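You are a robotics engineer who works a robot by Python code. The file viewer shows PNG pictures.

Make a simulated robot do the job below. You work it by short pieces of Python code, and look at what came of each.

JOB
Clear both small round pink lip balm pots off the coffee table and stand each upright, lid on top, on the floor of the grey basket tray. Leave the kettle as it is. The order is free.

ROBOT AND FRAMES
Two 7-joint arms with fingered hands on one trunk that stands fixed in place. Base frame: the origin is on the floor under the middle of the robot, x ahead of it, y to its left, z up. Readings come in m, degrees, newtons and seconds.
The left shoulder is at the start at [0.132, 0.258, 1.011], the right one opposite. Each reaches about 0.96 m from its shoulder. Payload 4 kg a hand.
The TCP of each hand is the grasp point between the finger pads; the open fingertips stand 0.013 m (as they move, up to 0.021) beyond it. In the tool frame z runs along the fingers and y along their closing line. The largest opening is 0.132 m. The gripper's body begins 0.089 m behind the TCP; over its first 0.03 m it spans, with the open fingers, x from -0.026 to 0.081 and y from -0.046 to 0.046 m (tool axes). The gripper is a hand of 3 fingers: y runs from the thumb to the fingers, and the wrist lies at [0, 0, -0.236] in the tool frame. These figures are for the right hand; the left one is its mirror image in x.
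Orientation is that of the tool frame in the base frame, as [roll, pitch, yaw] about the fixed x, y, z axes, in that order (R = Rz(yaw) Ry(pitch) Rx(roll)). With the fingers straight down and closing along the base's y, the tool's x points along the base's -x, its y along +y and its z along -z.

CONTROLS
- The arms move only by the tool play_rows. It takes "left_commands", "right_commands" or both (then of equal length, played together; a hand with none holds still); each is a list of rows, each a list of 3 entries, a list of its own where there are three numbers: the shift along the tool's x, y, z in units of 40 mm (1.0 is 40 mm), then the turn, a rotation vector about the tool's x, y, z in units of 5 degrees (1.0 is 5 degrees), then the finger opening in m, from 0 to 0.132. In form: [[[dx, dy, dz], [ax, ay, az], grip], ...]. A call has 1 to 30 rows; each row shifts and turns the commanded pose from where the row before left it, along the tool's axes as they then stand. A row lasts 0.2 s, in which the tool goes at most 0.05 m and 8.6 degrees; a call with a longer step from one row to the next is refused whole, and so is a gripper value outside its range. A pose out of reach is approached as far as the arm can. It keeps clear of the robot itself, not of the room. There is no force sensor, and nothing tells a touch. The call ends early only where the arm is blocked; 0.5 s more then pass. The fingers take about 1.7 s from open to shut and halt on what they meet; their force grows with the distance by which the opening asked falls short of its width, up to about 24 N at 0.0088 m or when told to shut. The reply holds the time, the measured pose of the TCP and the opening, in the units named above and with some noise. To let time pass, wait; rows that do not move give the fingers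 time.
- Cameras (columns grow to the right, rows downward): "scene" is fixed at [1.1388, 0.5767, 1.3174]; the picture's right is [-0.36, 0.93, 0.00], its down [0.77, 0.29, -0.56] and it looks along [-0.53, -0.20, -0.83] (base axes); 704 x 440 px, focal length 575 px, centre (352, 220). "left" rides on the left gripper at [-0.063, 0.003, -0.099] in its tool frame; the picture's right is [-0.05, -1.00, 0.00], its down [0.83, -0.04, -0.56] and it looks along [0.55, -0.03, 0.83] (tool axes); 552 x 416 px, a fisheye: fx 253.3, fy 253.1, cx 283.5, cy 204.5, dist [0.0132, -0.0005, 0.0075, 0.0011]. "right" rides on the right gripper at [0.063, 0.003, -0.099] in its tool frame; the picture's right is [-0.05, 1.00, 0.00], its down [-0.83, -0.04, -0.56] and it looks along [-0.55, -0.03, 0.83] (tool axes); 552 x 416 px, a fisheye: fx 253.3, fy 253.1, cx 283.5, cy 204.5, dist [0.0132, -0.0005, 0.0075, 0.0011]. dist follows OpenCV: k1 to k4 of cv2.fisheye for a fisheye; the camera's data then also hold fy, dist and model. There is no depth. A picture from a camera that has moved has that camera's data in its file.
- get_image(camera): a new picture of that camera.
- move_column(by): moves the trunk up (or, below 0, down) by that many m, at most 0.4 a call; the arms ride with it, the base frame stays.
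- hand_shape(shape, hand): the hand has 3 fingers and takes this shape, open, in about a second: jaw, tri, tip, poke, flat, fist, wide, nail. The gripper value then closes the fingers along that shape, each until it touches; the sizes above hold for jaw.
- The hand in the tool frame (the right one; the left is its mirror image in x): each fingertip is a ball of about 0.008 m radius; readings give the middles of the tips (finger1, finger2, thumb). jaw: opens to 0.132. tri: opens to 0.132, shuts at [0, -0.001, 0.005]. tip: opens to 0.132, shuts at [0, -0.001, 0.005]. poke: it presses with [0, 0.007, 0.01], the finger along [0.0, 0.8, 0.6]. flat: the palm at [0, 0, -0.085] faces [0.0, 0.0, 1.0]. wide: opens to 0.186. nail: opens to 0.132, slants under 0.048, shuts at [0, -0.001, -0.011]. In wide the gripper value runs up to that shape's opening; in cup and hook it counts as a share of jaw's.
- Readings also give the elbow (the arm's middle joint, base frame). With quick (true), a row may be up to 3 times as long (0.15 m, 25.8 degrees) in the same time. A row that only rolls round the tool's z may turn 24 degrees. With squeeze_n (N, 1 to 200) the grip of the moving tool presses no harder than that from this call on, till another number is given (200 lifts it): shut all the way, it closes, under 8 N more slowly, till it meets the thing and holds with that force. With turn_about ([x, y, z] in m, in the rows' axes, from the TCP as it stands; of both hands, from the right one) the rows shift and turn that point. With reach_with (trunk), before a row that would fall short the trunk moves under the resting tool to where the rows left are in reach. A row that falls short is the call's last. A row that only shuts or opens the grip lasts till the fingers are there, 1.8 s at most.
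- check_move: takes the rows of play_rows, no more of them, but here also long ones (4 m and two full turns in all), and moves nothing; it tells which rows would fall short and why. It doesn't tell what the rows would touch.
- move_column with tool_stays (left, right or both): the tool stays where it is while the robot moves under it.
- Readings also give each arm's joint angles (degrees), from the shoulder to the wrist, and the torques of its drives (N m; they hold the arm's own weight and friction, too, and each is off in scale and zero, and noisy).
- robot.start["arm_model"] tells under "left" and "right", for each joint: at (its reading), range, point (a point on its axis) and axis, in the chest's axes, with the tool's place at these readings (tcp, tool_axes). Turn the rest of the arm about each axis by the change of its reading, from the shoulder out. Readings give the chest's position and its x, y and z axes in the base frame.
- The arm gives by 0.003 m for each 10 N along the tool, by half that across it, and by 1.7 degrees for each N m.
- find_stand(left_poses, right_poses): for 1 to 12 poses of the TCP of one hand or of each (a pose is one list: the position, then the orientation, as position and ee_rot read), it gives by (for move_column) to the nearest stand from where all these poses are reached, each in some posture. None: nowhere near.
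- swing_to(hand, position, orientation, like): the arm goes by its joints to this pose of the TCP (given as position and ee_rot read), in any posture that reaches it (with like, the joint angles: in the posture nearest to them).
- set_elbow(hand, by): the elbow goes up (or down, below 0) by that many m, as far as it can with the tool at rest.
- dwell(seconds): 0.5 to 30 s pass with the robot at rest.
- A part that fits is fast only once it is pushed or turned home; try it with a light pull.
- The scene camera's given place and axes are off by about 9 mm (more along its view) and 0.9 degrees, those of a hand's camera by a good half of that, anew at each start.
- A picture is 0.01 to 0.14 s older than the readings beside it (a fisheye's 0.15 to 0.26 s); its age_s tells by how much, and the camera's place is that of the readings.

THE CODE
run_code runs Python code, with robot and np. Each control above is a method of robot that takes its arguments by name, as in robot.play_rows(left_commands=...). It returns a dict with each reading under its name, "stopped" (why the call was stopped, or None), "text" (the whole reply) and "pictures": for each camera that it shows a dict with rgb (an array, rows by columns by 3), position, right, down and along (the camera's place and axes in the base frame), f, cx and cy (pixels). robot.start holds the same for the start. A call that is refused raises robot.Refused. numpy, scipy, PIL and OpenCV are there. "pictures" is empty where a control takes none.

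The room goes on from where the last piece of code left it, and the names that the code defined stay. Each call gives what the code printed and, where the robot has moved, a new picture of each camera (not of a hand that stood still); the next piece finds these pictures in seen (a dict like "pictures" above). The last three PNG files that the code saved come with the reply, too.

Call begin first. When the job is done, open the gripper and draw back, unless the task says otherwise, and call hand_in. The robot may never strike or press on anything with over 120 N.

Request:
begin()

```text
The code runs in /workdir/runs/start0.
clock: 0.0
left_position: [0.4967, 0.4572, 0.6883]
left_ee_rot: [180.0, -0.1, -179.8]
left_finger_gap: 0.1316
left_shape: jaw
left_fingertips: [[-0.0116, 0.0738, 0.0048], [0.0125, 0.0745, 0.0051], [-0.0002, -0.0744, 0.0039]]
left_joint angles: [16.8, 96.3, -11.4, 108.3, -89.1, 72.4, -71.9]
left_joint torques: [11.98, 11.72, 9.54, -1.17, 0.48, -0.21, -0.17]
left_elbow: [0.1632, 0.5948, 1.0373]
right_position: [0.6684, -0.0097, 0.6593]
right_ee_rot: [-179.9, -0.1, 179.9]
right_finger_gap: 0.1321
right_shape: jaw
right_fingertips: [[0.012, 0.0742, 0.0048], [-0.0119, 0.0738, 0.0044], [-0.0001, -0.0749, 0.0044]]
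right_joint angles: [87.3, 16.0, -76.6, 88.4, 66.1, -95.0, -21.5]
right_joint torques: [27.47, -0.48, 8.81, 4.44, -1.25, -0.15, 0.11]
right_elbow: [0.4411, -0.319, 0.8806]
trunk travel left (down, up): [-0.075, 0.387]
chest position: [0.1, 0.0017, 1.0238]
chest axes: [[0.9268, -0.0003, -0.3755], [-0.0004, 1.0, -0.0019], [0.3755, 0.0019, 0.9268]]
at 0 s; pictures: scene, right, left
```

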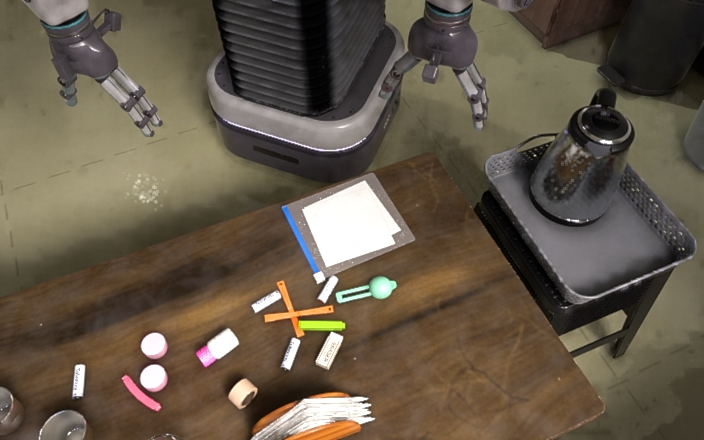

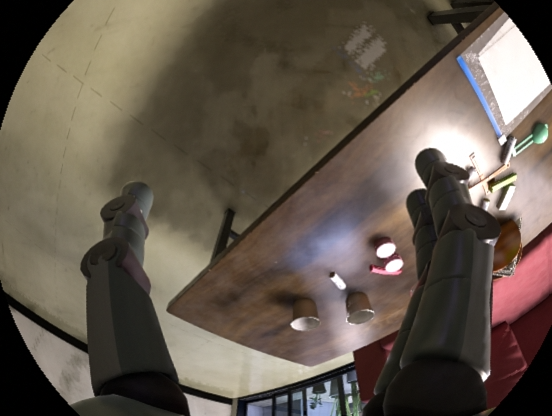

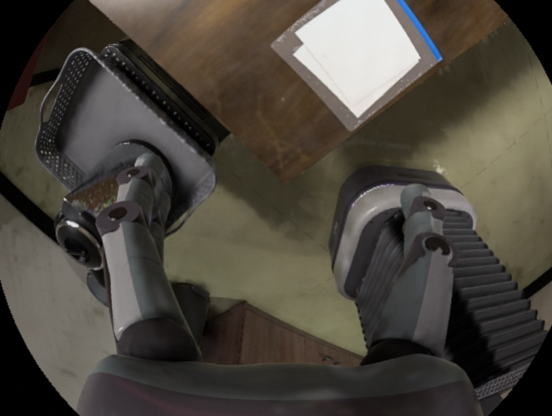

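```python
import cv2, os
from PIL import Image
s=robot.start
print(s.keys())
for k,v in s['pictures'].items():
    print(k,{a:(b if a!='rgb' else b.shape) for a,b in v.items()})
print(s['arm_model'])
print(os.getcwd(), os.listdir('.'))
def save(im,name,scale=2,box=None):
    a=im
    if box: a=a[box[1]:box[3],box[0]:box[2]]
    a=cv2.resize(a,None,fx=scale,fy=scale,interpolation=cv2.INTER_CUBIC)
    Image.fromarray(a).save(name)
save(s['pictures']['scene']['rgb'],'a.png',2)
save(s['pictures']['right']['rgb'],'b.png',2)
save(s['pictures']['left']['rgb'],'c.png',2)
```

```text
dict_keys(['stopped', 'text', 'clock', 'left_position', 'left_ee_rot', 'left_finger_gap', 'left_shape', 'left_fingertips', 'left_joint angles', 'left_joint torques', 'left_elbow', 'right_position', 'right_ee_rot', 'right_finger_gap', 'right_shape', 'right_fingertips', 'right_joint angles', 'right_joint torques', 'right_elbow', 'trunk travel left (down, up)', 'chest position', 'chest axes', 'pictures', 'arm_model'])
scene {'position': array([1.1388, 0.5767, 1.3174]), 'right': array([-0.3564,  0.9343,  0.    ]), 'down': array([ 0.7719,  0.2945, -0.5634]), 'along': array([-0.5264, -0.2008, -0.8262]), 'f': 574.7, 'cx': 352.0, 'cy': 220.0, 'age_s': 0.045, 'rgb': (440, 704, 3)}
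right {'position': array([ 0.6054, -0.0052,  0.7579]), 'right': array([ 0.0502,  0.9988, -0.0016]), 'down': array([ 0.8315, -0.0409,  0.5541]), 'along': array([ 0.5533, -0.029 , -0.8325]), 'f': 253.3, 'cx': 283.5, 'cy': 204.5, 'fy': 253.1, 'dist': array([ 0.0132, -0.0005,  0.0075,  0.0011]), 'model': 'fisheye', 'age_s': 0.162, 'rgb': (416, 552, 3)}
left {'position': array([0.5592, 0.4617, 0.7867]), 'right': array([ 5.460e-02, -9.985e-01,  9.000e-04]), 'down': array([-0.8298, -0.0448,  0.5564]), 'along': array([-0.5555, -0.031 , -0.8309]), 'f': 253.3, 'cx': 283.5, 'cy': 204.5, 'fy': 253.1, 'dist': array([ 0.0132, -0.0005,  0.0075,  0.0011]), 'model': 'fisheye', 'age_s': 0.187, 'rgb': (416, 552, 3)}
{'left': {'at': [16.83, 96.34, -11.37, 108.34, -89.15, 72.38, -71.92], 'range': [[-66.0, 170.0], [-23.0, 147.0], [-147.0, 147.0], [2.0, 144.0], [-164.0, 164.0], [-115.0, 115.0], [-172.0, 172.0]], 'point': [[0.0338, 0.1827, -0.0003], [0.0338, 0.2563, -0.0002], [0.0304, 0.3575, 0.0107], [0.0538, 0.5944, 0.0395], [0.1764, 0.5897, 0.0512], [0.3997, 0.4538, 0.0594], [0.4206, 0.454, 0.0085]], 'axis': [[0.0007, -1.0, -0.0018], [0.9555, 0.0002, 0.295], [0.0333, -0.9937, -0.1073], [0.0991, 0.1102, -0.989], [-0.9545, 0.2915, -0.0631], [0.2828, 0.9517, 0.1193], [-0.3793, -0.0033, 0.9253]], 'slides': [False, False, False, False, False, False, False], 'tcp': [0.4893, 0.4546, -0.1593], 'tool_axes': [[-0.9253, -0.0036, -0.3793], [-0.0046, 1.0, 0.0017], [0.3793, 0.0033, -0.9253]]}, 'right': {'at': [87.3, 15.99, -76.55, 88.39, 66.09, -95.03, -21.51], 'range': [[-66.0, 170.0], [-23.0, 147.0], [-147.0, 147.0], [2.0, 144.0], [-164.0, 164.0], [-115.0, 115.0], [-172.0, 172.0]], 'point': [[0.0341, -0.1866, -0.001], [0.0342, -0.2601, -0.0011], [0.132, -0.2881, -0.0052], [0.3692, -0.3239, -0.0077], [0.4353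, -0.223, 0.0172], [0.5683, -0.0122, 0.0963], [0.5892, -0.0121, 0.0455]], 'axis': [[0.0007, -1.0, -0.0018], [-0.0413, 0.0017, -0.9991], [0.9607, -0.2747, -0.0402], [-0.0237, -0.2253, 0.974], [0.3035, 0.9267, 0.2218], [0.8612, -0.3664, 0.3524], [0.3796, 0.0024, -0.9252]], 'slides': [False, False, False, False, False, False, False], 'tcp': [0.658, -0.0117, -0.1223], 'tool_axes': [[-0.9252, -0.0003, -0.3796], [-0.0012, 1.0, 0.0021], [0.3796, 0.0024, -0.9252]]}}
/workdir/runs/start0 ['now.json', '.link', '.new', '.mark', '.shown', 'printed.txt', 'pics']
at 0 s; pictures: a.png, b.png, c.png
```

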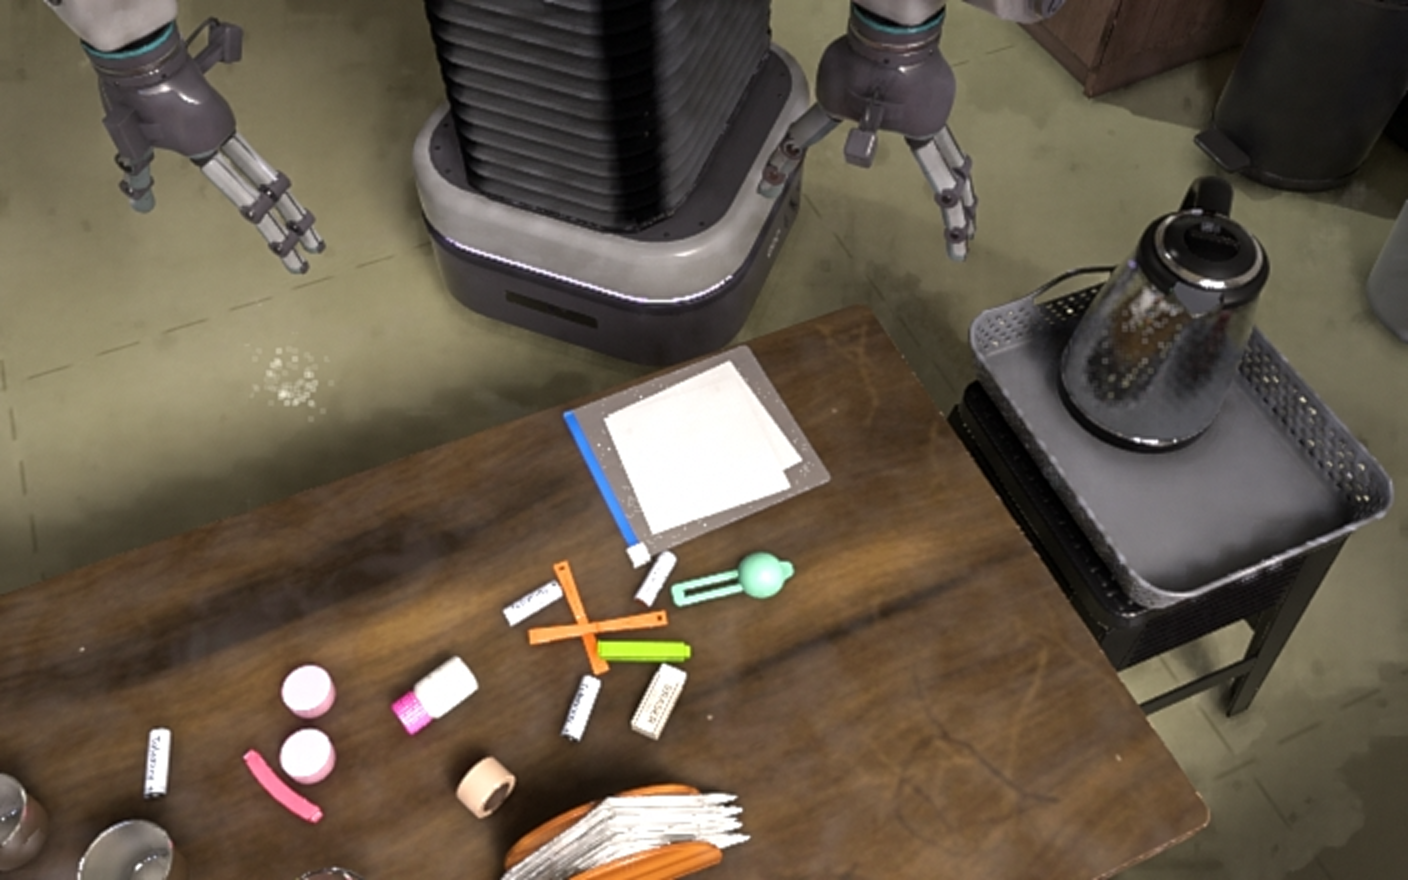

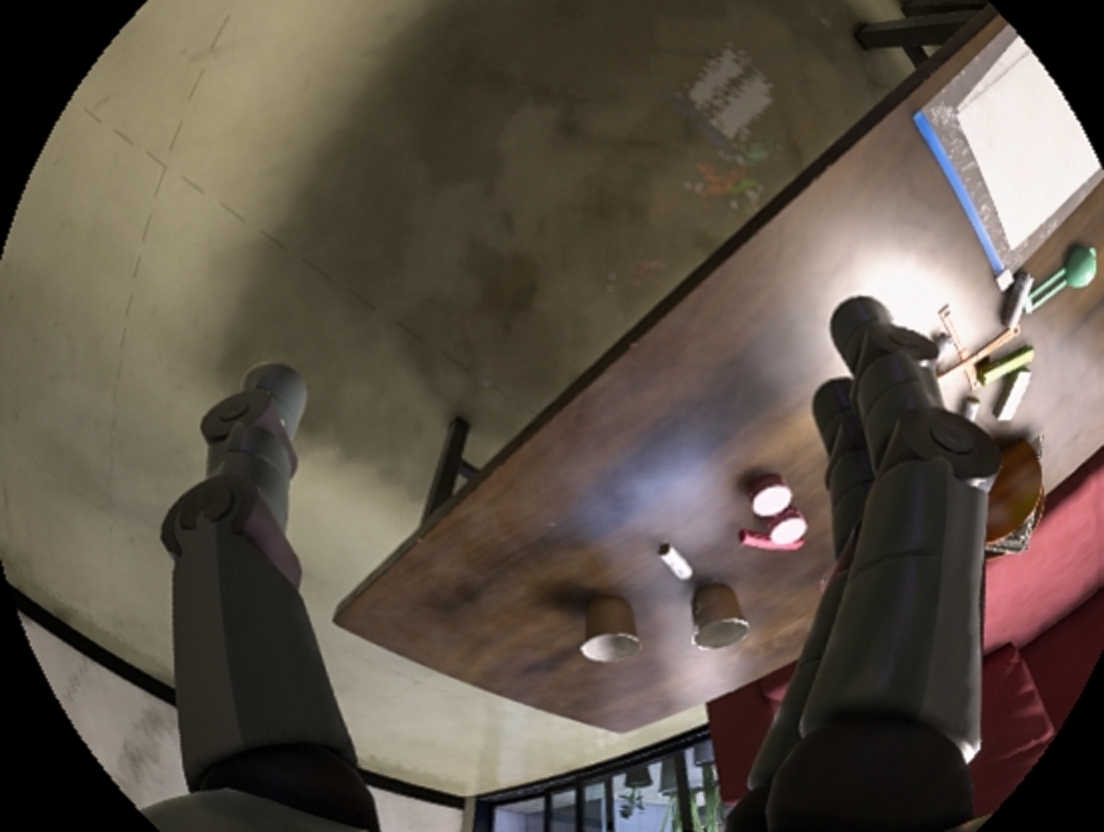

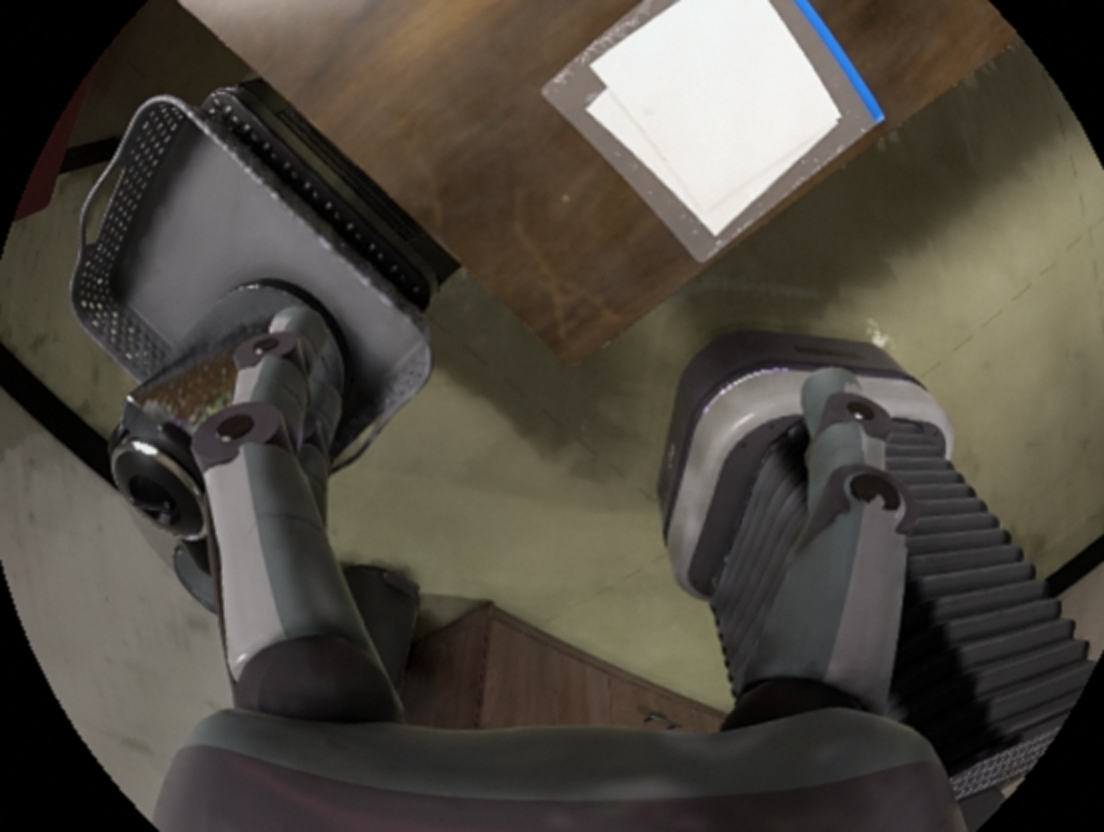

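```python
from scipy.spatial.transform import Rotation as Rot
def ray(cam,u,v):
    if cam.get('model')=='fisheye':
        K=np.array([[cam['f'],0,cam['cx']],[0,cam['fy'],cam['cy']],[0,0,1]])
        x=(u-cam['cx'])/cam['f']; y=(v-cam['cy'])/cam['fy']
        td=np.hypot(x,y); k=cam['dist']; t=td
        for i in range(20):
            t=td/(1+k[0]*t**2+k[1]*t**4+k[2]*t**6+k[3]*t**8)
        d=np.array([np.sin(t)*x/max(td,1e-9),np.sin(t)*y/max(td,1e-9),np.cos(t)])
    else:
        d=np.array([(u-cam['cx'])/cam['f'],(v-cam['cy'])/cam['f'],1.])
    D=d[0]*np.array(cam['right'])+d[1]*np.array(cam['down'])+d[2]*np.array(cam['along'])
    return np.array(cam['position']),D/np.linalg.norm(D)
def proj(cam,P):
    p=np.array(P)-np.array(cam['position'])
    x,y,z=p@cam['right'],p@cam['down'],p@cam['along']
    if cam.get('model')=='fisheye':
        r=np.hypot(x,y); t=np.arctan2(r,z); k=cam['dist']
        td=t*(1+k[0]*t**2+k[1]*t**4+k[2]*t**6+k[3]*t**8)
        return np.array([cam['cx']+cam['f']*td*x/max(r,1e-9),cam['cy']+cam['fy']*td*y/max(r,1e-9)])
    return np.array([cam['cx']+cam['f']*x/z,cam['cy']+cam['f']*y/z])
def tri(*obs):
    A=np.zeros((3,3));b=np.zeros(3);rs=[]
    for c,u,v in obs:
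        o,d=ray(c,u,v);M=np.eye(3)-np.outer(d,d);A+=M;b+=M@o;rs.append((o,M))
    P=np.linalg.solve(A,b)
    return P.round(4),[round(float(np.linalg.norm(M@(P-o))),4) for o,M in rs]
def onz(cam,u,v,z):
    o,d=ray(cam,u,v);return (o+d*(z-o[2])/d[2]).round(4)
S0,R0,L0=[s['pictures'][k] for k in ('scene','right','left')]
print('potA',tri((S0,154,344),(R0,386,250)))
print('potB',tri((S0,153.5,376.5),(R0,395,265)))
print('zip blue end',tri((S0,285,207),(R0,460,58),(L0,440,60)))
print('zip slider',tri((S0,319,277),(R0,502,140)))
print('table corner',tri((S0,433,153),(L0,286,182)))
print('zip corner',tri((S0,415,240),(L0,271,46)))
print('zip corner',tri((S0,373,173),(L0,351,131)))
print('kettle top',tri((S0,603,122),(L0,77,243)))
print('tray corner',tri((S0,487,165),(L0,214,175)))
print('tray corner',tri((S0,579,301),(L0,84,49)))
print('tray corner',tri((S0,695,250),(L0,37,152)))
save(S0['rgb'],'a.png',4,(450,60,704,360))
save(S0['rgb'],'b.png',6,(60,300,260,440))
```

```text
potA (array([0.9197, 0.1596, 0.4499]), [0.0037, 0.0037])
potB (array([0.9649, 0.1882, 0.4495]), [0.0049, 0.0049])
zip blue end (array([0.5911, 0.2349, 0.4354]), [0.0031, 0.002, 0.002])
zip slider (array([0.7081, 0.3534, 0.4384]), [0.0029, 0.0029])
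table corner (array([0.3627, 0.4514, 0.4299]), [0.0049, 0.0049])
zip corner (array([0.5699, 0.4811, 0.423 ]), [0.0024, 0.0024])
zip corner (array([0.4601, 0.3603, 0.4395]), [0.0017, 0.0017])
kettle top (array([0.3495, 0.7297, 0.6004]), [0.0065, 0.0065])
tray corner (array([0.379 , 0.562 , 0.4527]), [0.0061, 0.0061])
tray corner (array([0.5948, 0.7796, 0.4302]), [0.0034, 0.0034])
tray corner (array([0.4263, 0.9564, 0.441 ]), [0.0027, 0.0027])
at 0 s; pictures: a.png, b.png
```

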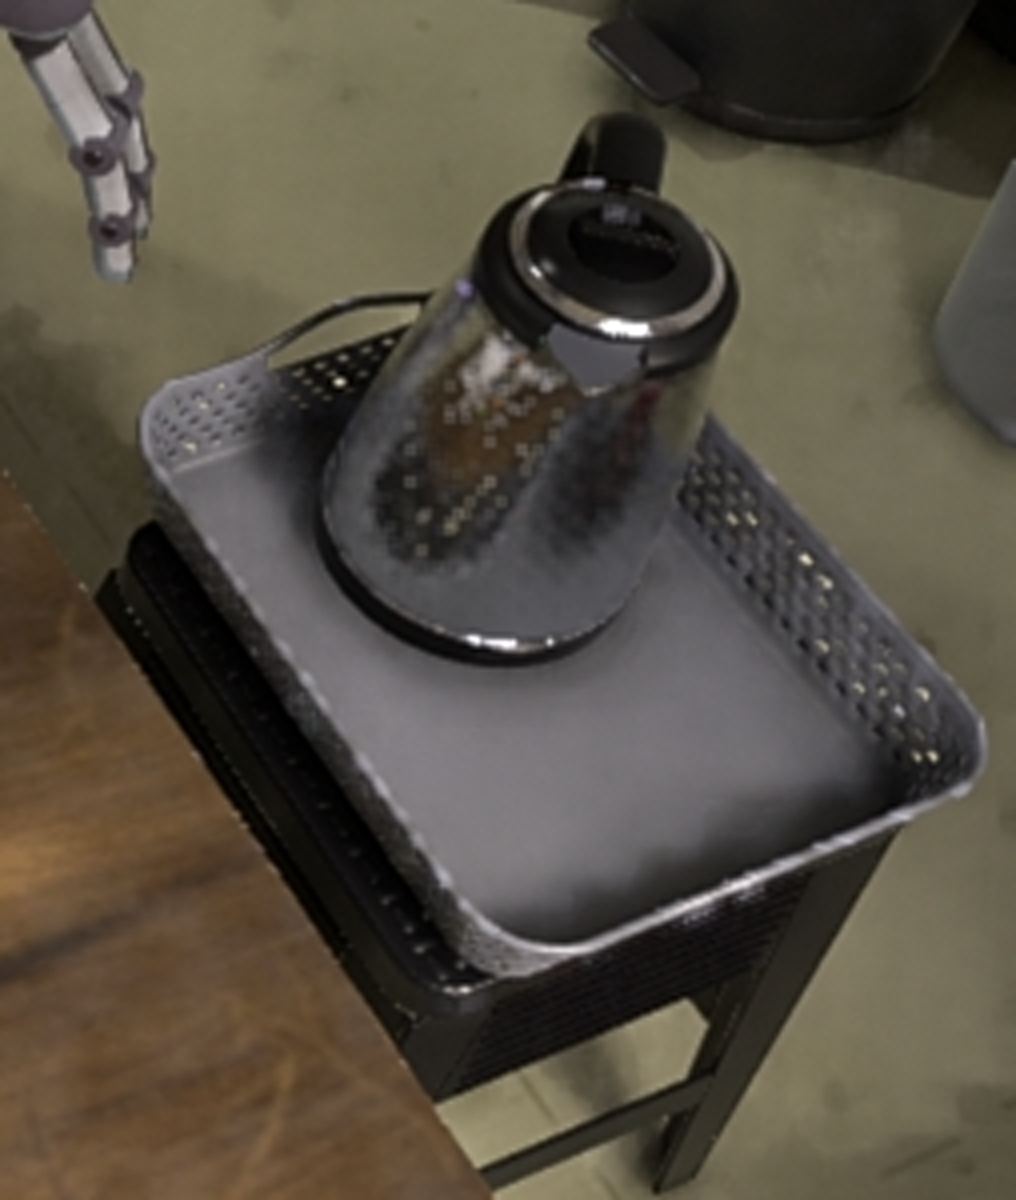

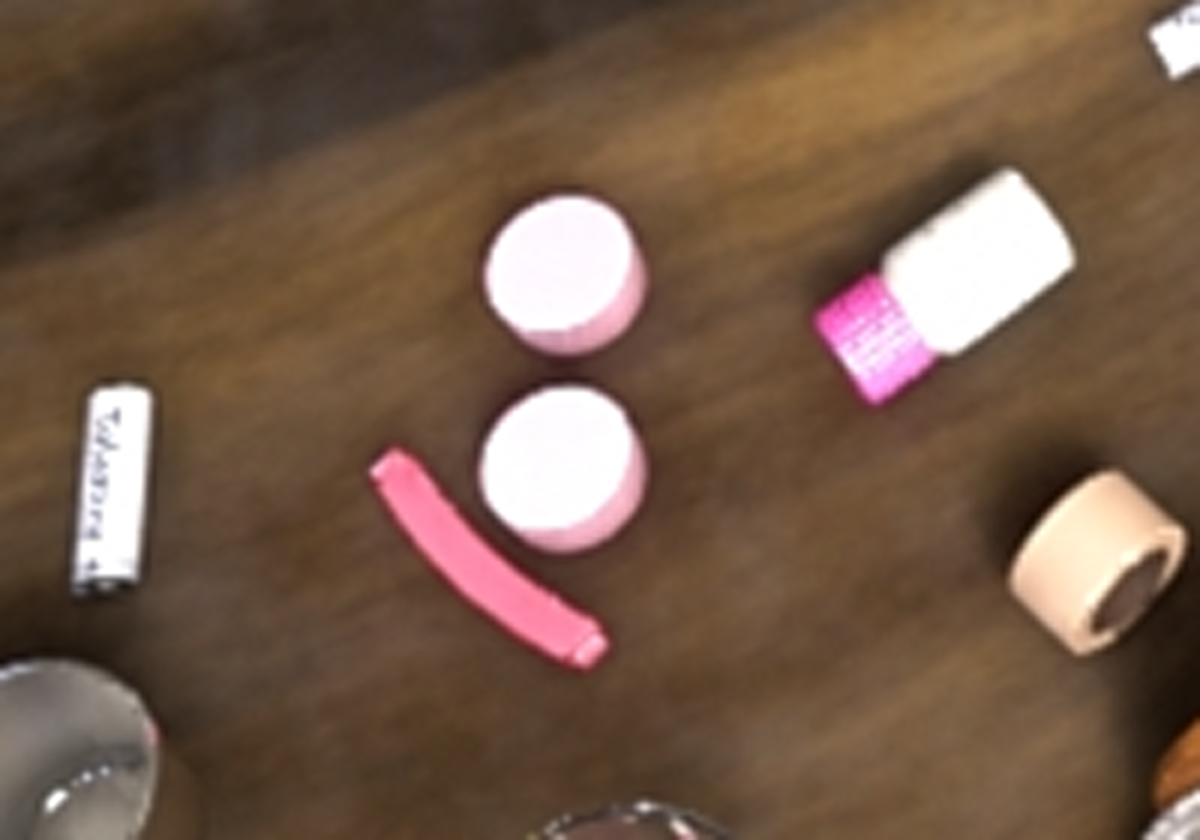

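```python
def Rm(e): return Rot.from_euler('xyz',e,degrees=True).as_matrix()
def eul(R): return Rot.from_matrix(R).as_euler('xyz',degrees=True)
Rdown=Rm([180,0,180])
def ori(yaw,tilt,side=0):
    # fingers lean toward heading yaw by tilt
    return Rot.from_euler('z',yaw,degrees=True).as_matrix()@Rot.from_euler('y',-tilt,degrees=True).as_matrix()@Rot.from_euler('x',side,degrees=True).as_matrix()@Rdown
print(ori(0,30)[:,2])
for nm,P in (('A',[0.92,0.16,0.445]),('B',[0.965,0.188,0.445])):
  for hand in ('left','right'):
    for yaw in (0,30):
        for t in (0,10,20,30,40):
            try:
                r=robot.find_stand(**{hand+'_poses':[list(P)+list(eul(ori(yaw,t)))]})
                print(nm,hand,yaw,t,r['text'][:200].replace('\n',' | '))
            except Exception as e: print(e)
for nm,uv in dict(clip0=(125,377),clip1=(158,408),clipm=(139,395),bottle0=(198,355),bottle1=(238,342),tape=(243,392),batt=(79,381),glass=(64,430),g2=(162,437),holder=(255,430)).items():
    print(nm,onz(S0,*uv,0.44))
```

```text
[ 5.00000000e-01  1.22464680e-16 -8.66025404e-01]
A left 0 0 by: None
A left 0 10 by: None
A left 0 20 by: None
A left 0 30 by: None
A left 0 40 by: None
A left 30 0 by: None
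A left 30 10 by: None
A left 30 20 by: None
A left 30 30 by: None
A left 30 40 by: None
A right 0 0 by: None
A right 0 10 by: None
A right 0 20 by: None
A right 0 30 by: None
A right 0 40 by: None
A right 30 0 by: None
A right 30 10 by: None
A right 30 20 by: None
A right 30 30 by: None
A right 30 40 by: None
B left 0 0 by: None
B left 0 10 by: None
B left 0 20 by: None
B left 0 30 by: None
B left 0 40 by: None
B left 30 0 by: None
B left 30 10 by: None
B left 30 20 by: None
B left 30 30 by: None
B left 30 40 by: None
B right 0 0 by: None
B right 0 10 by: None
B right 0 20 by: None
B right 0 30 by: None
B right 0 40 by: None
B right 30 0 by: None
B right 30 10 by: None
B right 30 20 by: None
B right 30 30 by: None
B right 30 40 by: None
clip0 [0.9824 0.1386 0.44  ]
clip1 [1.0054 0.2122 0.44  ]
clipm [0.9988 0.1745 0.44  ]
bottle0 [0.9104 0.2271 0.44  ]
bottle1 [0.8681 0.2765 0.44  ]
tape [0.9379 0.321  0.44  ]
batt [1.0132 0.0755 0.44  ]
glass [1.0829 0.0994 0.44  ]
g2 [1.0399 0.2402 0.44  ]
holder [0.9822 0.3634 0.44  ]
at 0 s; pictures: scene
```

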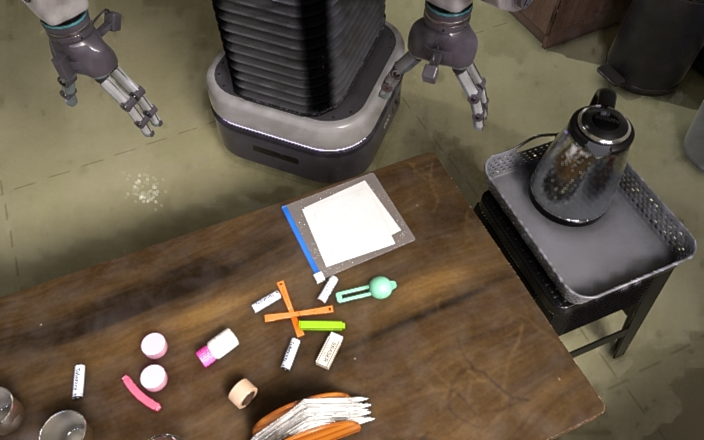

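```python
def fs(hand,P,R):
    r=robot.find_stand(**{hand+'_poses':[list(map(float,P))+list(map(float,eul(R)))]})
    return r.get('by')
for t in (0,20,30,40,50,60,70):
    out=[]
    for x in (0.7,0.75,0.8,0.85,0.9,0.92,0.965):
        out.append((x,fs('left',[x,0.18,0.445],ori(-5,t))))
    print(t,out)
print('tray',[(t,fs('left',[0.49,0.8,0.41],ori(55,t))) for t in (0,10,20,30,40,50)])
```

```text
0 [(0.7, 0.0), (0.75, None), (0.8, None), (0.85, None), (0.9, None), (0.92, None), (0.965, None)]
20 [(0.7, 0.0), (0.75, 0.0), (0.8, 0.0), (0.85, None), (0.9, None), (0.92, None), (0.965, None)]
30 [(0.7, 0.0), (0.75, 0.0), (0.8, 0.0), (0.85, None), (0.9, None), (0.92, None), (0.965, None)]
40 [(0.7, 0.0), (0.75, 0.0), (0.8, 0.0), (0.85, 0.0), (0.9, None), (0.92, None), (0.965, None)]
50 [(0.7, 0.0), (0.75, 0.0), (0.8, 0.0), (0.85, 0.0), (0.9, None), (0.92, None), (0.965, None)]
60 [(0.7, 0.0), (0.75, 0.0), (0.8, 0.0), (0.85, 0.0), (0.9, None), (0.92, None), (0.965, None)]
70 [(0.7, 0.0), (0.75, 0.0), (0.8, 0.0), (0.85, None), (0.9, None), (0.92, None), (0.965, None)]
tray [(0, None), (10, None), (20, 0.0), (30, 0.0), (40, 0.0), (50, 0.0)]
at 0 s; pictures: scene
```

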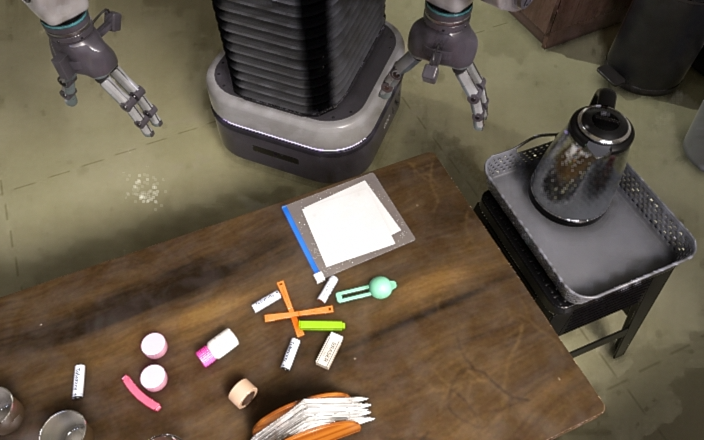

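```python
last=s
def pose(r,h): return np.array(r[h+'_position']),Rm(r[h+'_ee_rot'])
def row_to(p0,R0,p1,R1,g):
    return [list(map(float,R0.T@(np.array(p1)-p0)/0.04)),list(map(float,np.degrees(Rot.from_matrix(R0.T@R1).as_rotvec())/5)),g]
p0,R0_=pose(s,'left')
for P,t in (([0.92,0.16,0.445],45),([0.965,0.188,0.445],50),([0.92,0.16,0.445],30)):
    r=robot.check_move(left_commands=[row_to(p0,R0_,P,ori(-5,t),0.1)])
    print(r['text'])
m=s['arm_model']['left']
pts=np.array(m['point'])
print(np.linalg.norm(np.diff(pts,axis=0),axis=1), np.linalg.norm(pts[3]-pts[1]),np.linalg.norm(pts[5]-pts[3]),np.linalg.norm(np.array(m['tcp'])-pts[5]))
```

```text
left hand would fall short: row 1 (row 1: the arm is stretched; short by 0.032 m and 2.0 degrees; the last pose is in reach with the trunk moved by -0.05 m; with reach_with the robot looks for a place from which the rows are in reach)
left fingertips at the last pose, as now bent (base frame): [[0.937, 0.233, 0.452], [0.921, 0.235, 0.435], [0.915, 0.086, 0.445]]
left hand would fall short: row 1 (row 1: the arm is stretched; short by 0.068 m and 6.0 degrees; the last pose is in reach with the trunk moved by -0.05 m; with reach_with the robot looks for a place from which the rows are in reach)
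left fingertips at the last pose, as now bent (base frame): [[0.982, 0.261, 0.453], [0.967, 0.263, 0.435], [0.961, 0.114, 0.445]]
left hand would fall short: row 1 (row 1: joint 5 at its end (1 is at the shoulder); short by 0.06 m and 4.0 degrees; the last pose is in reach with the trunk moved by -0.05 m; with reach_with the robot looks for a place from which the rows are in reach)
left fingertips at the last pose, as now bent (base frame): [[0.938, 0.233, 0.449], [0.918, 0.235, 0.437], [0.915, 0.086, 0.444]]
[0.07360007 0.10184208 0.23978868 0.12324666 0.26153191 0.05502418] 0.3410098239054119 0.37391333220413525 0.23634400775141307
at 0 s; pictures: scene
```

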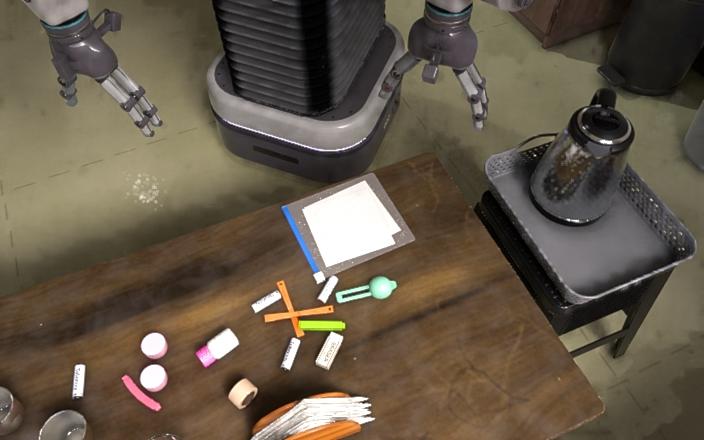

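```python
r=robot.move_column(by=-0.05,tool_stays='both'); print(r['text']); last=r
```

```text
clock: 1.5
left_position: [0.495, 0.4585, 0.6897]
left_ee_rot: [-179.9, -0.1, -179.7]
left_finger_gap: 0.1316
left_shape: jaw
left_fingertips: [[-0.0116, 0.0738, 0.0048], [0.0125, 0.0745, 0.0051], [-0.0002, -0.0744, 0.0039]]
left_joint angles: [37.9, 114.0, -27.7, 115.4, -74.2, 65.9, -75.7]
left_joint torques: [9.98, 11.02, 8.84, -3.31, 0.37, -0.09, -0.28]
left_elbow: [0.1636, 0.5733, 1.0747]
right_position: [0.6671, -0.0081, 0.6605]
right_ee_rot: [-179.9, -0.1, 179.9]
right_finger_gap: 0.1321
right_shape: jaw
right_fingertips: [[0.012, 0.0742, 0.0048], [-0.0119, 0.0738, 0.0044], [-0.0001, -0.0749, 0.0044]]
right_joint angles: [94.6, 17.9, -71.2, 97.9, 69.2, -103.5, -16.1]
right_joint torques: [25.73, -0.48, 8.73, 3.82, -1.38, -0.04, 0.18]
right_elbow: [0.4732, -0.3345, 0.8254]
trunk travel left (down, up): [-0.025, 0.437]
chest position: [0.1302, 0.0007, 0.9615]
chest axes: [[0.8844, -0.0007, -0.4667], [-0.0001, 1.0, -0.0018], [0.4667, 0.0017, 0.8844]]
at 2 s; pictures: scene
```

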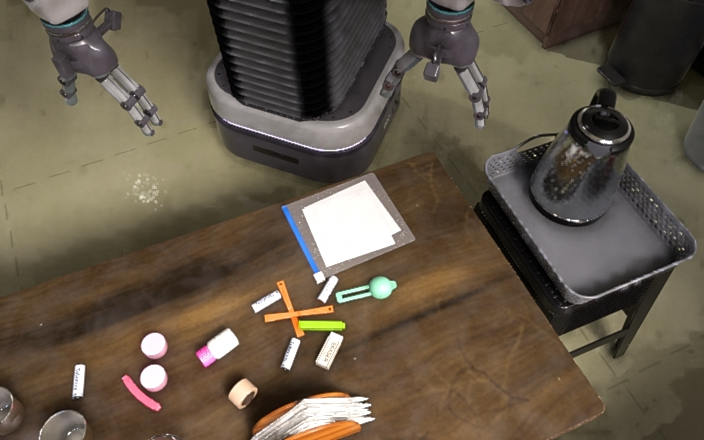

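```python
r=robot.move_column(by=-0.025,tool_stays='both'); print(r['text']); last=r
p0,R0_=pose(last,'left')
for P in ([0.92,0.16,0.445],[0.965,0.188,0.445]):
  for t in (20,25,30,35,40,45,50):
    r=robot.check_move(left_commands=[row_to(p0,R0_,P,ori(-5,t),0.1)])
    print(P,t,r['text'].split('\n')[0])
```

```text
clock: 2.7
left_position: [0.4947, 0.4581, 0.6895]
left_ee_rot: [-179.9, -0.1, -179.7]
left_finger_gap: 0.1316
left_shape: jaw
left_fingertips: [[-0.0116, 0.0738, 0.0048], [0.0125, 0.0745, 0.0051], [-0.0002, -0.0744, 0.0039]]
left_joint angles: [47.5, 120.0, -31.5, 118.4, -68.9, 66.6, -78.3]
left_joint torques: [8.35, 10.32, 8.15, -4.76, 0.37, -0.09, -0.12]
left_elbow: [0.1551, 0.5607, 1.0676]
right_position: [0.6673, -0.0083, 0.6604]
right_ee_rot: [-179.8, 0.0, -180.0]
right_finger_gap: 0.1321
right_shape: jaw
right_fingertips: [[0.012, 0.0742, 0.0048], [-0.0119, 0.0738, 0.0044], [-0.0001, -0.0749, 0.0044]]
right_joint angles: [98.7, 18.1, -67.8, 102.0, 71.3, -108.1, -13.3]
right_joint torques: [25.89, -0.28, 8.75, 3.3, -1.36, 0.0, 0.13]
right_elbow: [0.49, -0.3352, 0.7965]
trunk travel left (down, up): [0.0, 0.462]
chest position: [0.1468, 0.0019, 0.9283]
chest axes: [[0.8559, -0.0009, -0.5171], [-0.0001, 1.0, -0.0018], [0.5171, 0.0016, 0.8559]]
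[0.92, 0.16, 0.445] 20 every row is in reach
[0.92, 0.16, 0.445] 25 every row is in reach
[0.92, 0.16, 0.445] 30 every row is in reach
[0.92, 0.16, 0.445] 35 every row is in reach
[0.92, 0.16, 0.445] 40 every row is in reach
[0.92, 0.16, 0.445] 45 every row is in reach
[0.92, 0.16, 0.445] 50 every row is in reach
[0.965, 0.188, 0.445] 20 left hand would fall short: row 1 (row 1: the arm is stretched; short by 0.044 m and 2.0 degrees; no clear posture reaches the last pose from here; with reach_with the robot looks for a place from which the rows are in reach)
[0.965, 0.188, 0.445] 25 left hand would fall short: row 1 (row 1: the arm is stretched; short by 0.024 m and 1.0 degrees; no clear posture reaches the last pose from here; with reach_with the robot looks for a place from which the rows are in reach)
[0.965, 0.188, 0.445] 30 left hand would fall short: row 1 (row 1: the arm is stretched; short by 0.008 m and 0.0 degrees; another posture of the arm reaches the last pose; with reach_with the robot looks for a place from which the rows are in reach)
[0.965, 0.188, 0.445] 35 every row is in reach
[0.965, 0.188, 0.445] 40 every row is in reach
[0.965, 0.188, 0.445] 45 every row is in reach
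[0.965, 0.188, 0.445] 50 every row is in reach
at 3 s; pictures: scene
```

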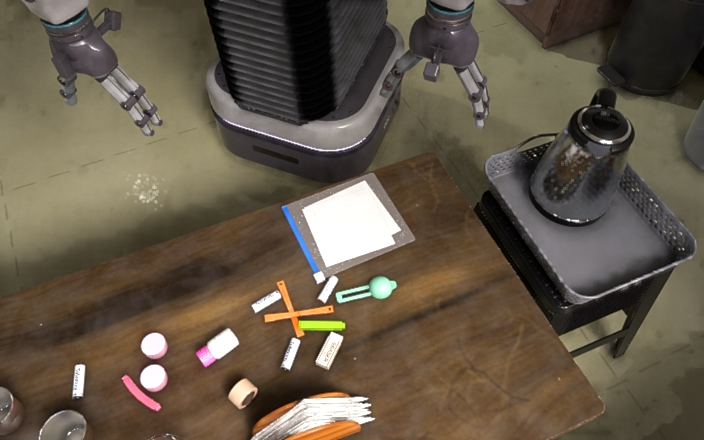

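```python
from scipy.spatial.transform import Slerp
grip={'left':0.132,'right':0.132}
def brief(r,h='left'):
    print('t',r['clock'],'stop',r['stopped'],h,r[h+'_position'],r[h+'_ee_rot'],'gap',r[h+'_finger_gap'],'\n  q',r[h+'_joint angles'],'elbow',r[h+'_elbow'],'\n  tau',r[h+'_joint torques'],'tips',r[h+'_fingertips'])
def rows_to(p0,R0,p1,R1,g,step=0.03,ang=6):
    p1=np.array(p1,float)
    a=np.degrees(Rot.from_matrix(R0.T@R1).magnitude())
    n=max(1,int(np.ceil(max(np.linalg.norm(p1-p0)/step,a/ang))))
    sl=Slerp([0,1],Rot.from_matrix([R0,R1]))
    rows=[];pp,RR=p0,R0
    for i in range(1,n+1):
        p=p0+(p1-p0)*i/n;R=sl(i/n).as_matrix()
        rows.append(row_to(pp,RR,p,R,g));pp,RR=p,R
    return rows
def goto(h,P,R=None,g=None,step=0.03,ang=6,check=False,**kw):
    global last
    p0,R0=pose(last,h)
    if R is None:R=R0
    if g is None:g=grip[h]
    rows=rows_to(p0,R0,P,R,g,step,ang)
    if check:
        print(robot.check_move(**{h+'_commands':rows[:30]})['text']);return
    grip[h]=g
    for i in range(0,len(rows),30):
        last=robot.play_rows(**{h+'_commands':rows[i:i+30]},**kw)
        if last['stopped']: print('STOPPED',last['stopped']);break
    brief(last,h)
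    return last
def setgrip(h,g,n=1,**kw):
    global last
    grip[h]=g
    last=robot.play_rows(**{h+'_commands':[[[0,0,0],[0,0,0],g]]*n},**kw)
    brief(last,h);return last
goto('right',[0.66,-0.13,0.66])
for sh in ('tip','tri','jaw'):
    last=robot.hand_shape(shape=sh,hand='left'); print(sh,last['left_fingertips'],last['left_finger_gap'])
    for g in (0.065,0.04):
        setgrip('left',g)
    im=robot.get_image(camera='left')
    save(im['pictures']['left']['rgb'],sh+'.png',1.5)
```

```text
t 4.6 stop None right [0.6589, -0.1314, 0.6613] [-179.9, -0.1, 179.9] gap 0.1321 
  q [104.0, 39.5, -72.9, 114.1, 80.4, -100.9, -18.2] elbow [0.4492, -0.4505, 0.8366] 
  tau [24.55, 3.14, 9.23, 2.41, -1.17, -0.18, 0.19] tips [[0.012, 0.0742, 0.0048], [-0.0119, 0.0738, 0.0044], [-0.0001, -0.0749, 0.0044]]
tip [[-0.0116, 0.0738, 0.0048], [0.0125, 0.0745, 0.0051], [-0.0002, -0.0744, 0.0039]] 0.1316
t 8.2 stop None left [0.4944, 0.4587, 0.6889] [-179.9, -0.2, -179.8] gap 0.0651 
  q [47.7, 120.2, -31.7, 118.5, -68.8, 66.7, -78.4] elbow [0.1576, 0.5604, 1.0667] 
  tau [8.87, 10.72, 7.54, -3.66, 0.45, -0.28, -0.1] tips [[-0.0121, 0.0403, 0.0051], [0.0114, 0.0396, 0.0045], [-0.0007, -0.0416, 0.0036]]
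t 9.5 stop None left [0.4944, 0.4584, 0.6901] [-179.9, -0.2, -179.8] gap 0.0403 
  q [47.7, 120.1, -31.6, 118.4, -68.7, 66.7, -78.4] elbow [0.156, 0.5602, 1.0661] 
  tau [8.39, 10.64, 7.68, -4.09, 0.48, -0.02, -0.19] tips [[-0.0126, 0.0281, 0.0043], [0.0118, 0.028, 0.0053], [0.0002, -0.0279, 0.0044]]
tri [[-0.0122, 0.0721, 0.0057], [0.0125, 0.0722, 0.0064], [0.0002, -0.0716, 0.0053]] 0.1235
t 12.5 stop None left [0.4944, 0.4584, 0.6901] [-179.9, -0.2, -179.8] gap 0.0641 
  q [47.7, 120.1, -31.6, 118.4, -68.7, 66.7, -78.4] elbow [0.156, 0.5602, 1.0661] 
  tau [8.17, 9.78, 7.52, -4.22, 0.46, -0.14, -0.13] tips [[-0.0129, 0.0398, 0.0052], [0.0127, 0.0397, 0.0052], [0.0, -0.0421, 0.004]]
t 13.7 stop None left [0.4944, 0.4584, 0.6901] [-179.9, -0.2, -179.8] gap 0.0368 
  q [47.7, 120.1, -31.6, 118.4, -68.7, 66.7, -78.4] elbow [0.156, 0.5602, 1.0661] 
  tau [8.63, 10.1, 8.05, -4.08, 0.43, -0.19, -0.16] tips [[-0.0118, 0.026, 0.005], [0.0124, 0.0262, 0.0051], [0.0002, -0.0256, 0.003]]
jaw [[-0.012, 0.0726, 0.0059], [0.0113, 0.0737, 0.006], [-0.0004, -0.0739, 0.0055]] 0.1314
t 16.6 stop None left [0.4944, 0.4584, 0.6901] [-179.9, -0.2, -179.8] gap 0.065 
  q [47.7, 120.1, -31.6, 118.4, -68.7, 66.7, -78.4] elbow [0.156, 0.5602, 1.0661] 
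  tau [8.78, 10.42, 7.99, -4.14, 0.4, -0.16, -0.17] tips [[-0.0124, 0.0392, 0.0048], [0.0118, 0.0392, 0.0049], [-0.0009, -0.0421, 0.0051]]
t 17.7 stop None left [0.4944, 0.4584, 0.6901] [-179.9, -0.2, -179.8] gap 0.0378 
  q [47.7, 120.1, -31.6, 118.4, -68.7, 66.7, -78.4] elbow [0.156, 0.5602, 1.0661] 
  tau [8.68, 10.46, 8.31, -4.0, 0.46, -0.16, -0.11] tips [[-0.0114, 0.0257, 0.0052], [0.0115, 0.0257, 0.0056], [0.0009, -0.0265, 0.0033]]
at 18 s; pictures: scene, right, left, tip.png, tri.png, jaw.png
```

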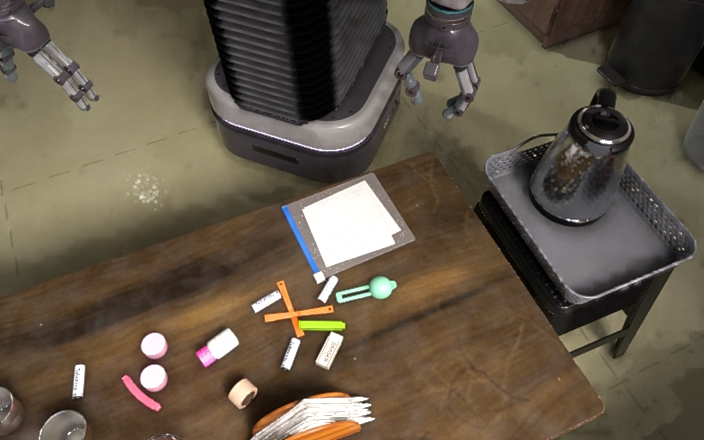

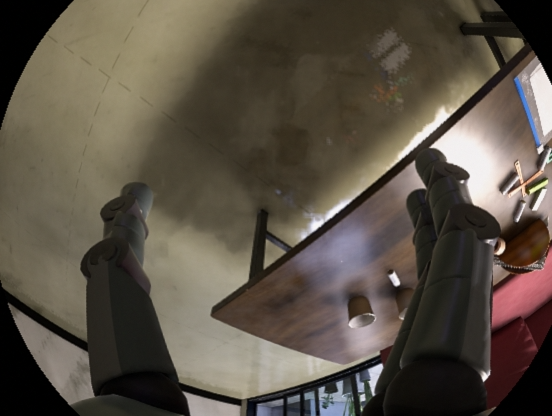

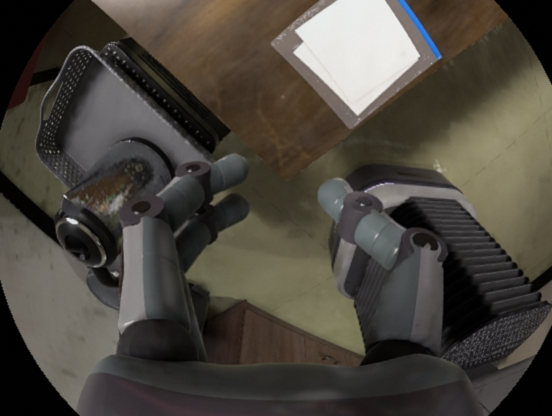

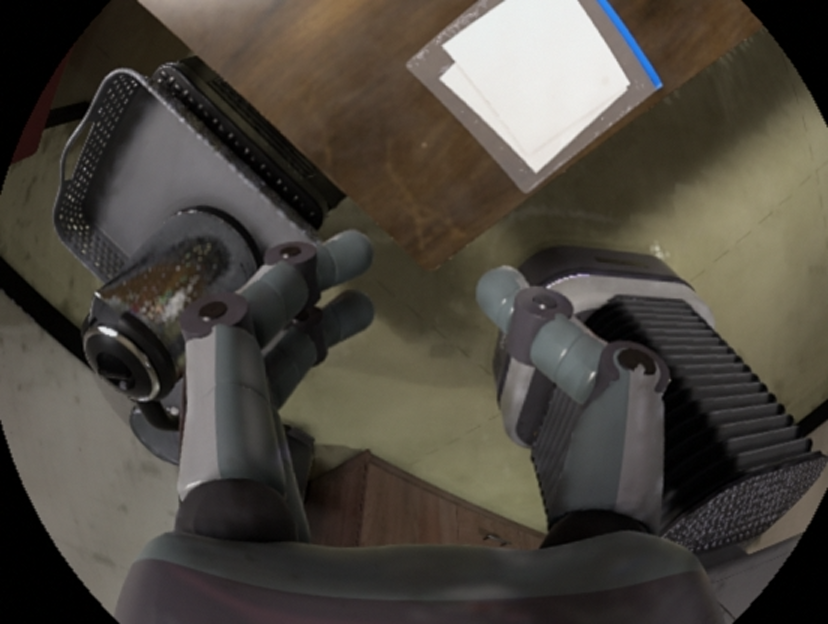

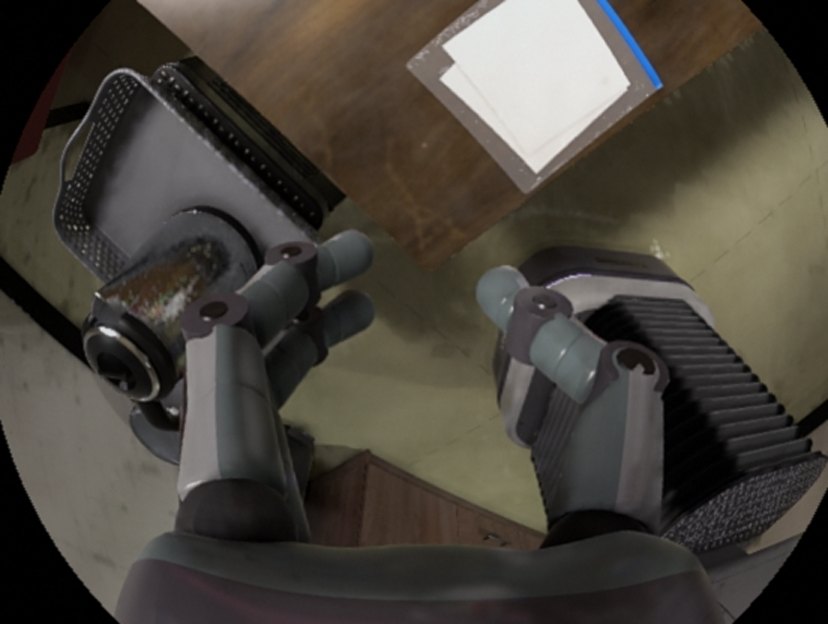

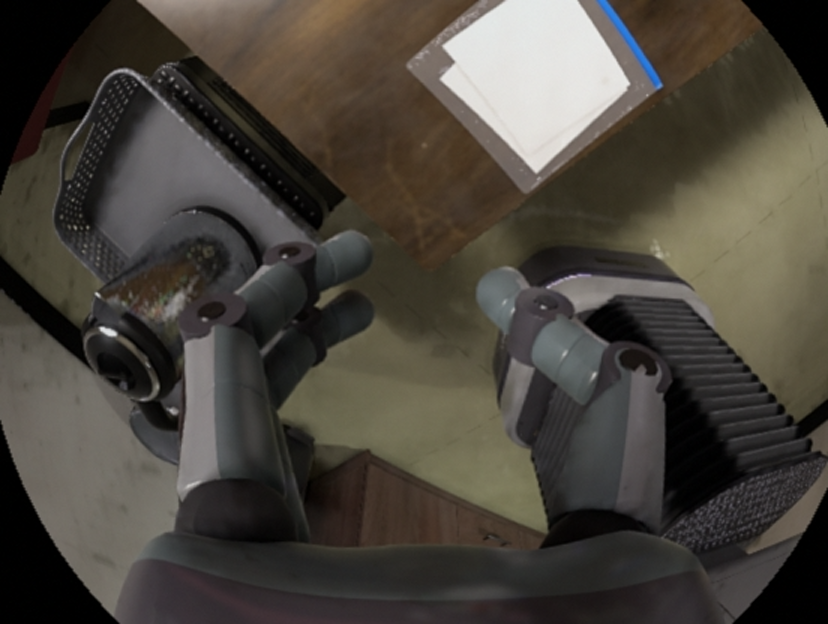

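```python
views=[]
def snap(c='left',name=None,scale=2):
    im=robot.get_image(camera=c)['pictures'][c]
    views.append(im)
    if name: save(im['rgb'],name,scale)
    print('view',len(views)-1,c,np.round(im['position'],4))
    return im
goto('left',[0.55,0.68,0.68],ori(60,30),g=0.12,check=True)
goto('left',[0.55,0.68,0.68],ori(60,30),g=0.12)
T1=snap('left','a.png')
goto('left',[0.56,0.82,0.66],ori(75,30),check=True)
```

```text
every row is in reach
left fingertips at the last pose, as now bent (base frame): [[0.535, 0.703, 0.682], [0.524, 0.685, 0.67], [0.574, 0.668, 0.678]]
t 20.5 stop None left [0.5515, 0.6806, 0.6802] [-179.8, 30.1, -119.6] gap 0.1204 
  q [39.5, 125.7, -38.3, 103.6, -90.2, 43.8, -19.1] elbow [0.1736, 0.5466, 1.0934] 
  tau [9.54, 13.71, 7.73, -5.55, 0.17, -0.18, -0.24] tips [[-0.0113, 0.0679, 0.0051], [0.0116, 0.0678, 0.0047], [-0.0005, -0.0684, 0.0036]]
view 0 left [0.549  0.6859 0.7977]
every row is in reach
left fingertips at the last pose, as now bent (base frame): [[0.498, 0.849, 0.663], [0.492, 0.829, 0.651], [0.627, 0.802, 0.657]]
at 21 s; pictures: scene, left, a.png
```

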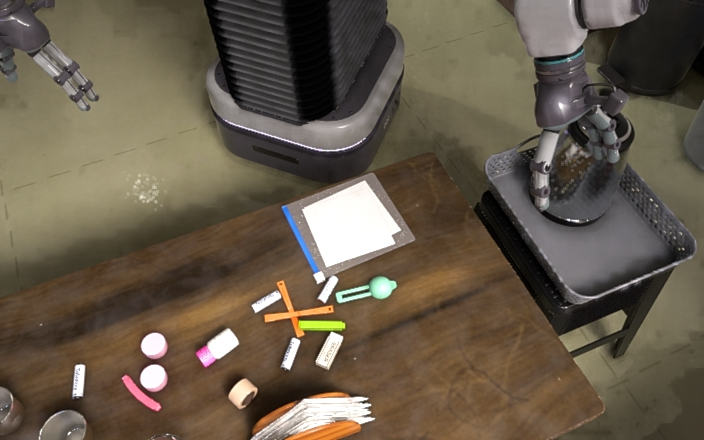

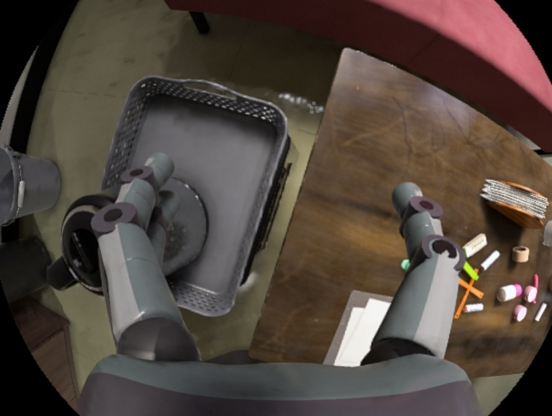

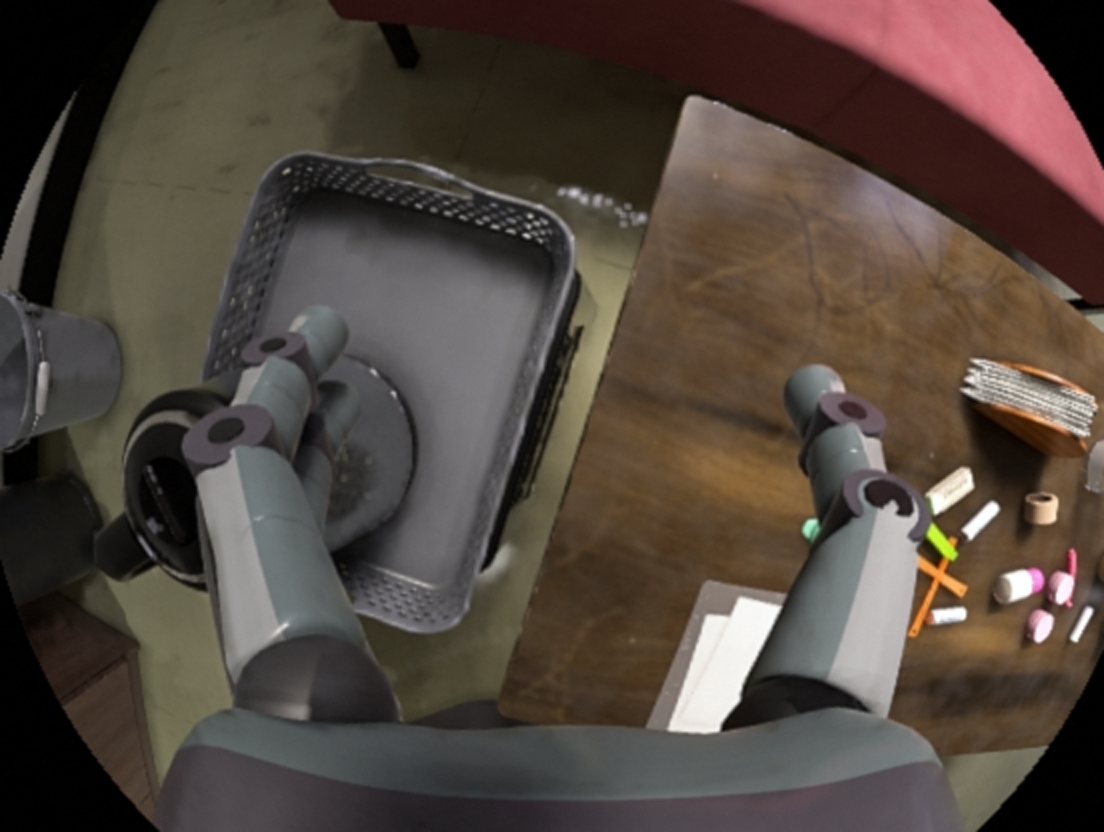

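```python
goto('left',[0.49,0.83,0.66],ori(75,30))
T2=snap('left','a.png')
save(T2['rgb'],'b.png',4,(130,60,450,380))
save(T1['rgb'],'c.png',4,(50,50,330,330))
```

```text
t 22.7 stop None left [0.4908, 0.8275, 0.6622] [-179.8, 30.0, -105.2] gap 0.1206 
  q [42.2, 120.1, -50.7, 83.9, -81.4, 41.8, -29.2] elbow [0.1661, 0.5652, 1.0593] 
  tau [6.87, 15.4, 7.49, -6.5, 0.18, -0.22, -0.12] tips [[-0.0113, 0.0679, 0.0051], [0.0116, 0.0678, 0.0047], [-0.0005, -0.0684, 0.0036]]
view 1 left [0.4887 0.8317 0.778 ]
at 23 s; pictures: scene, left, a.png, b.png, c.png
```

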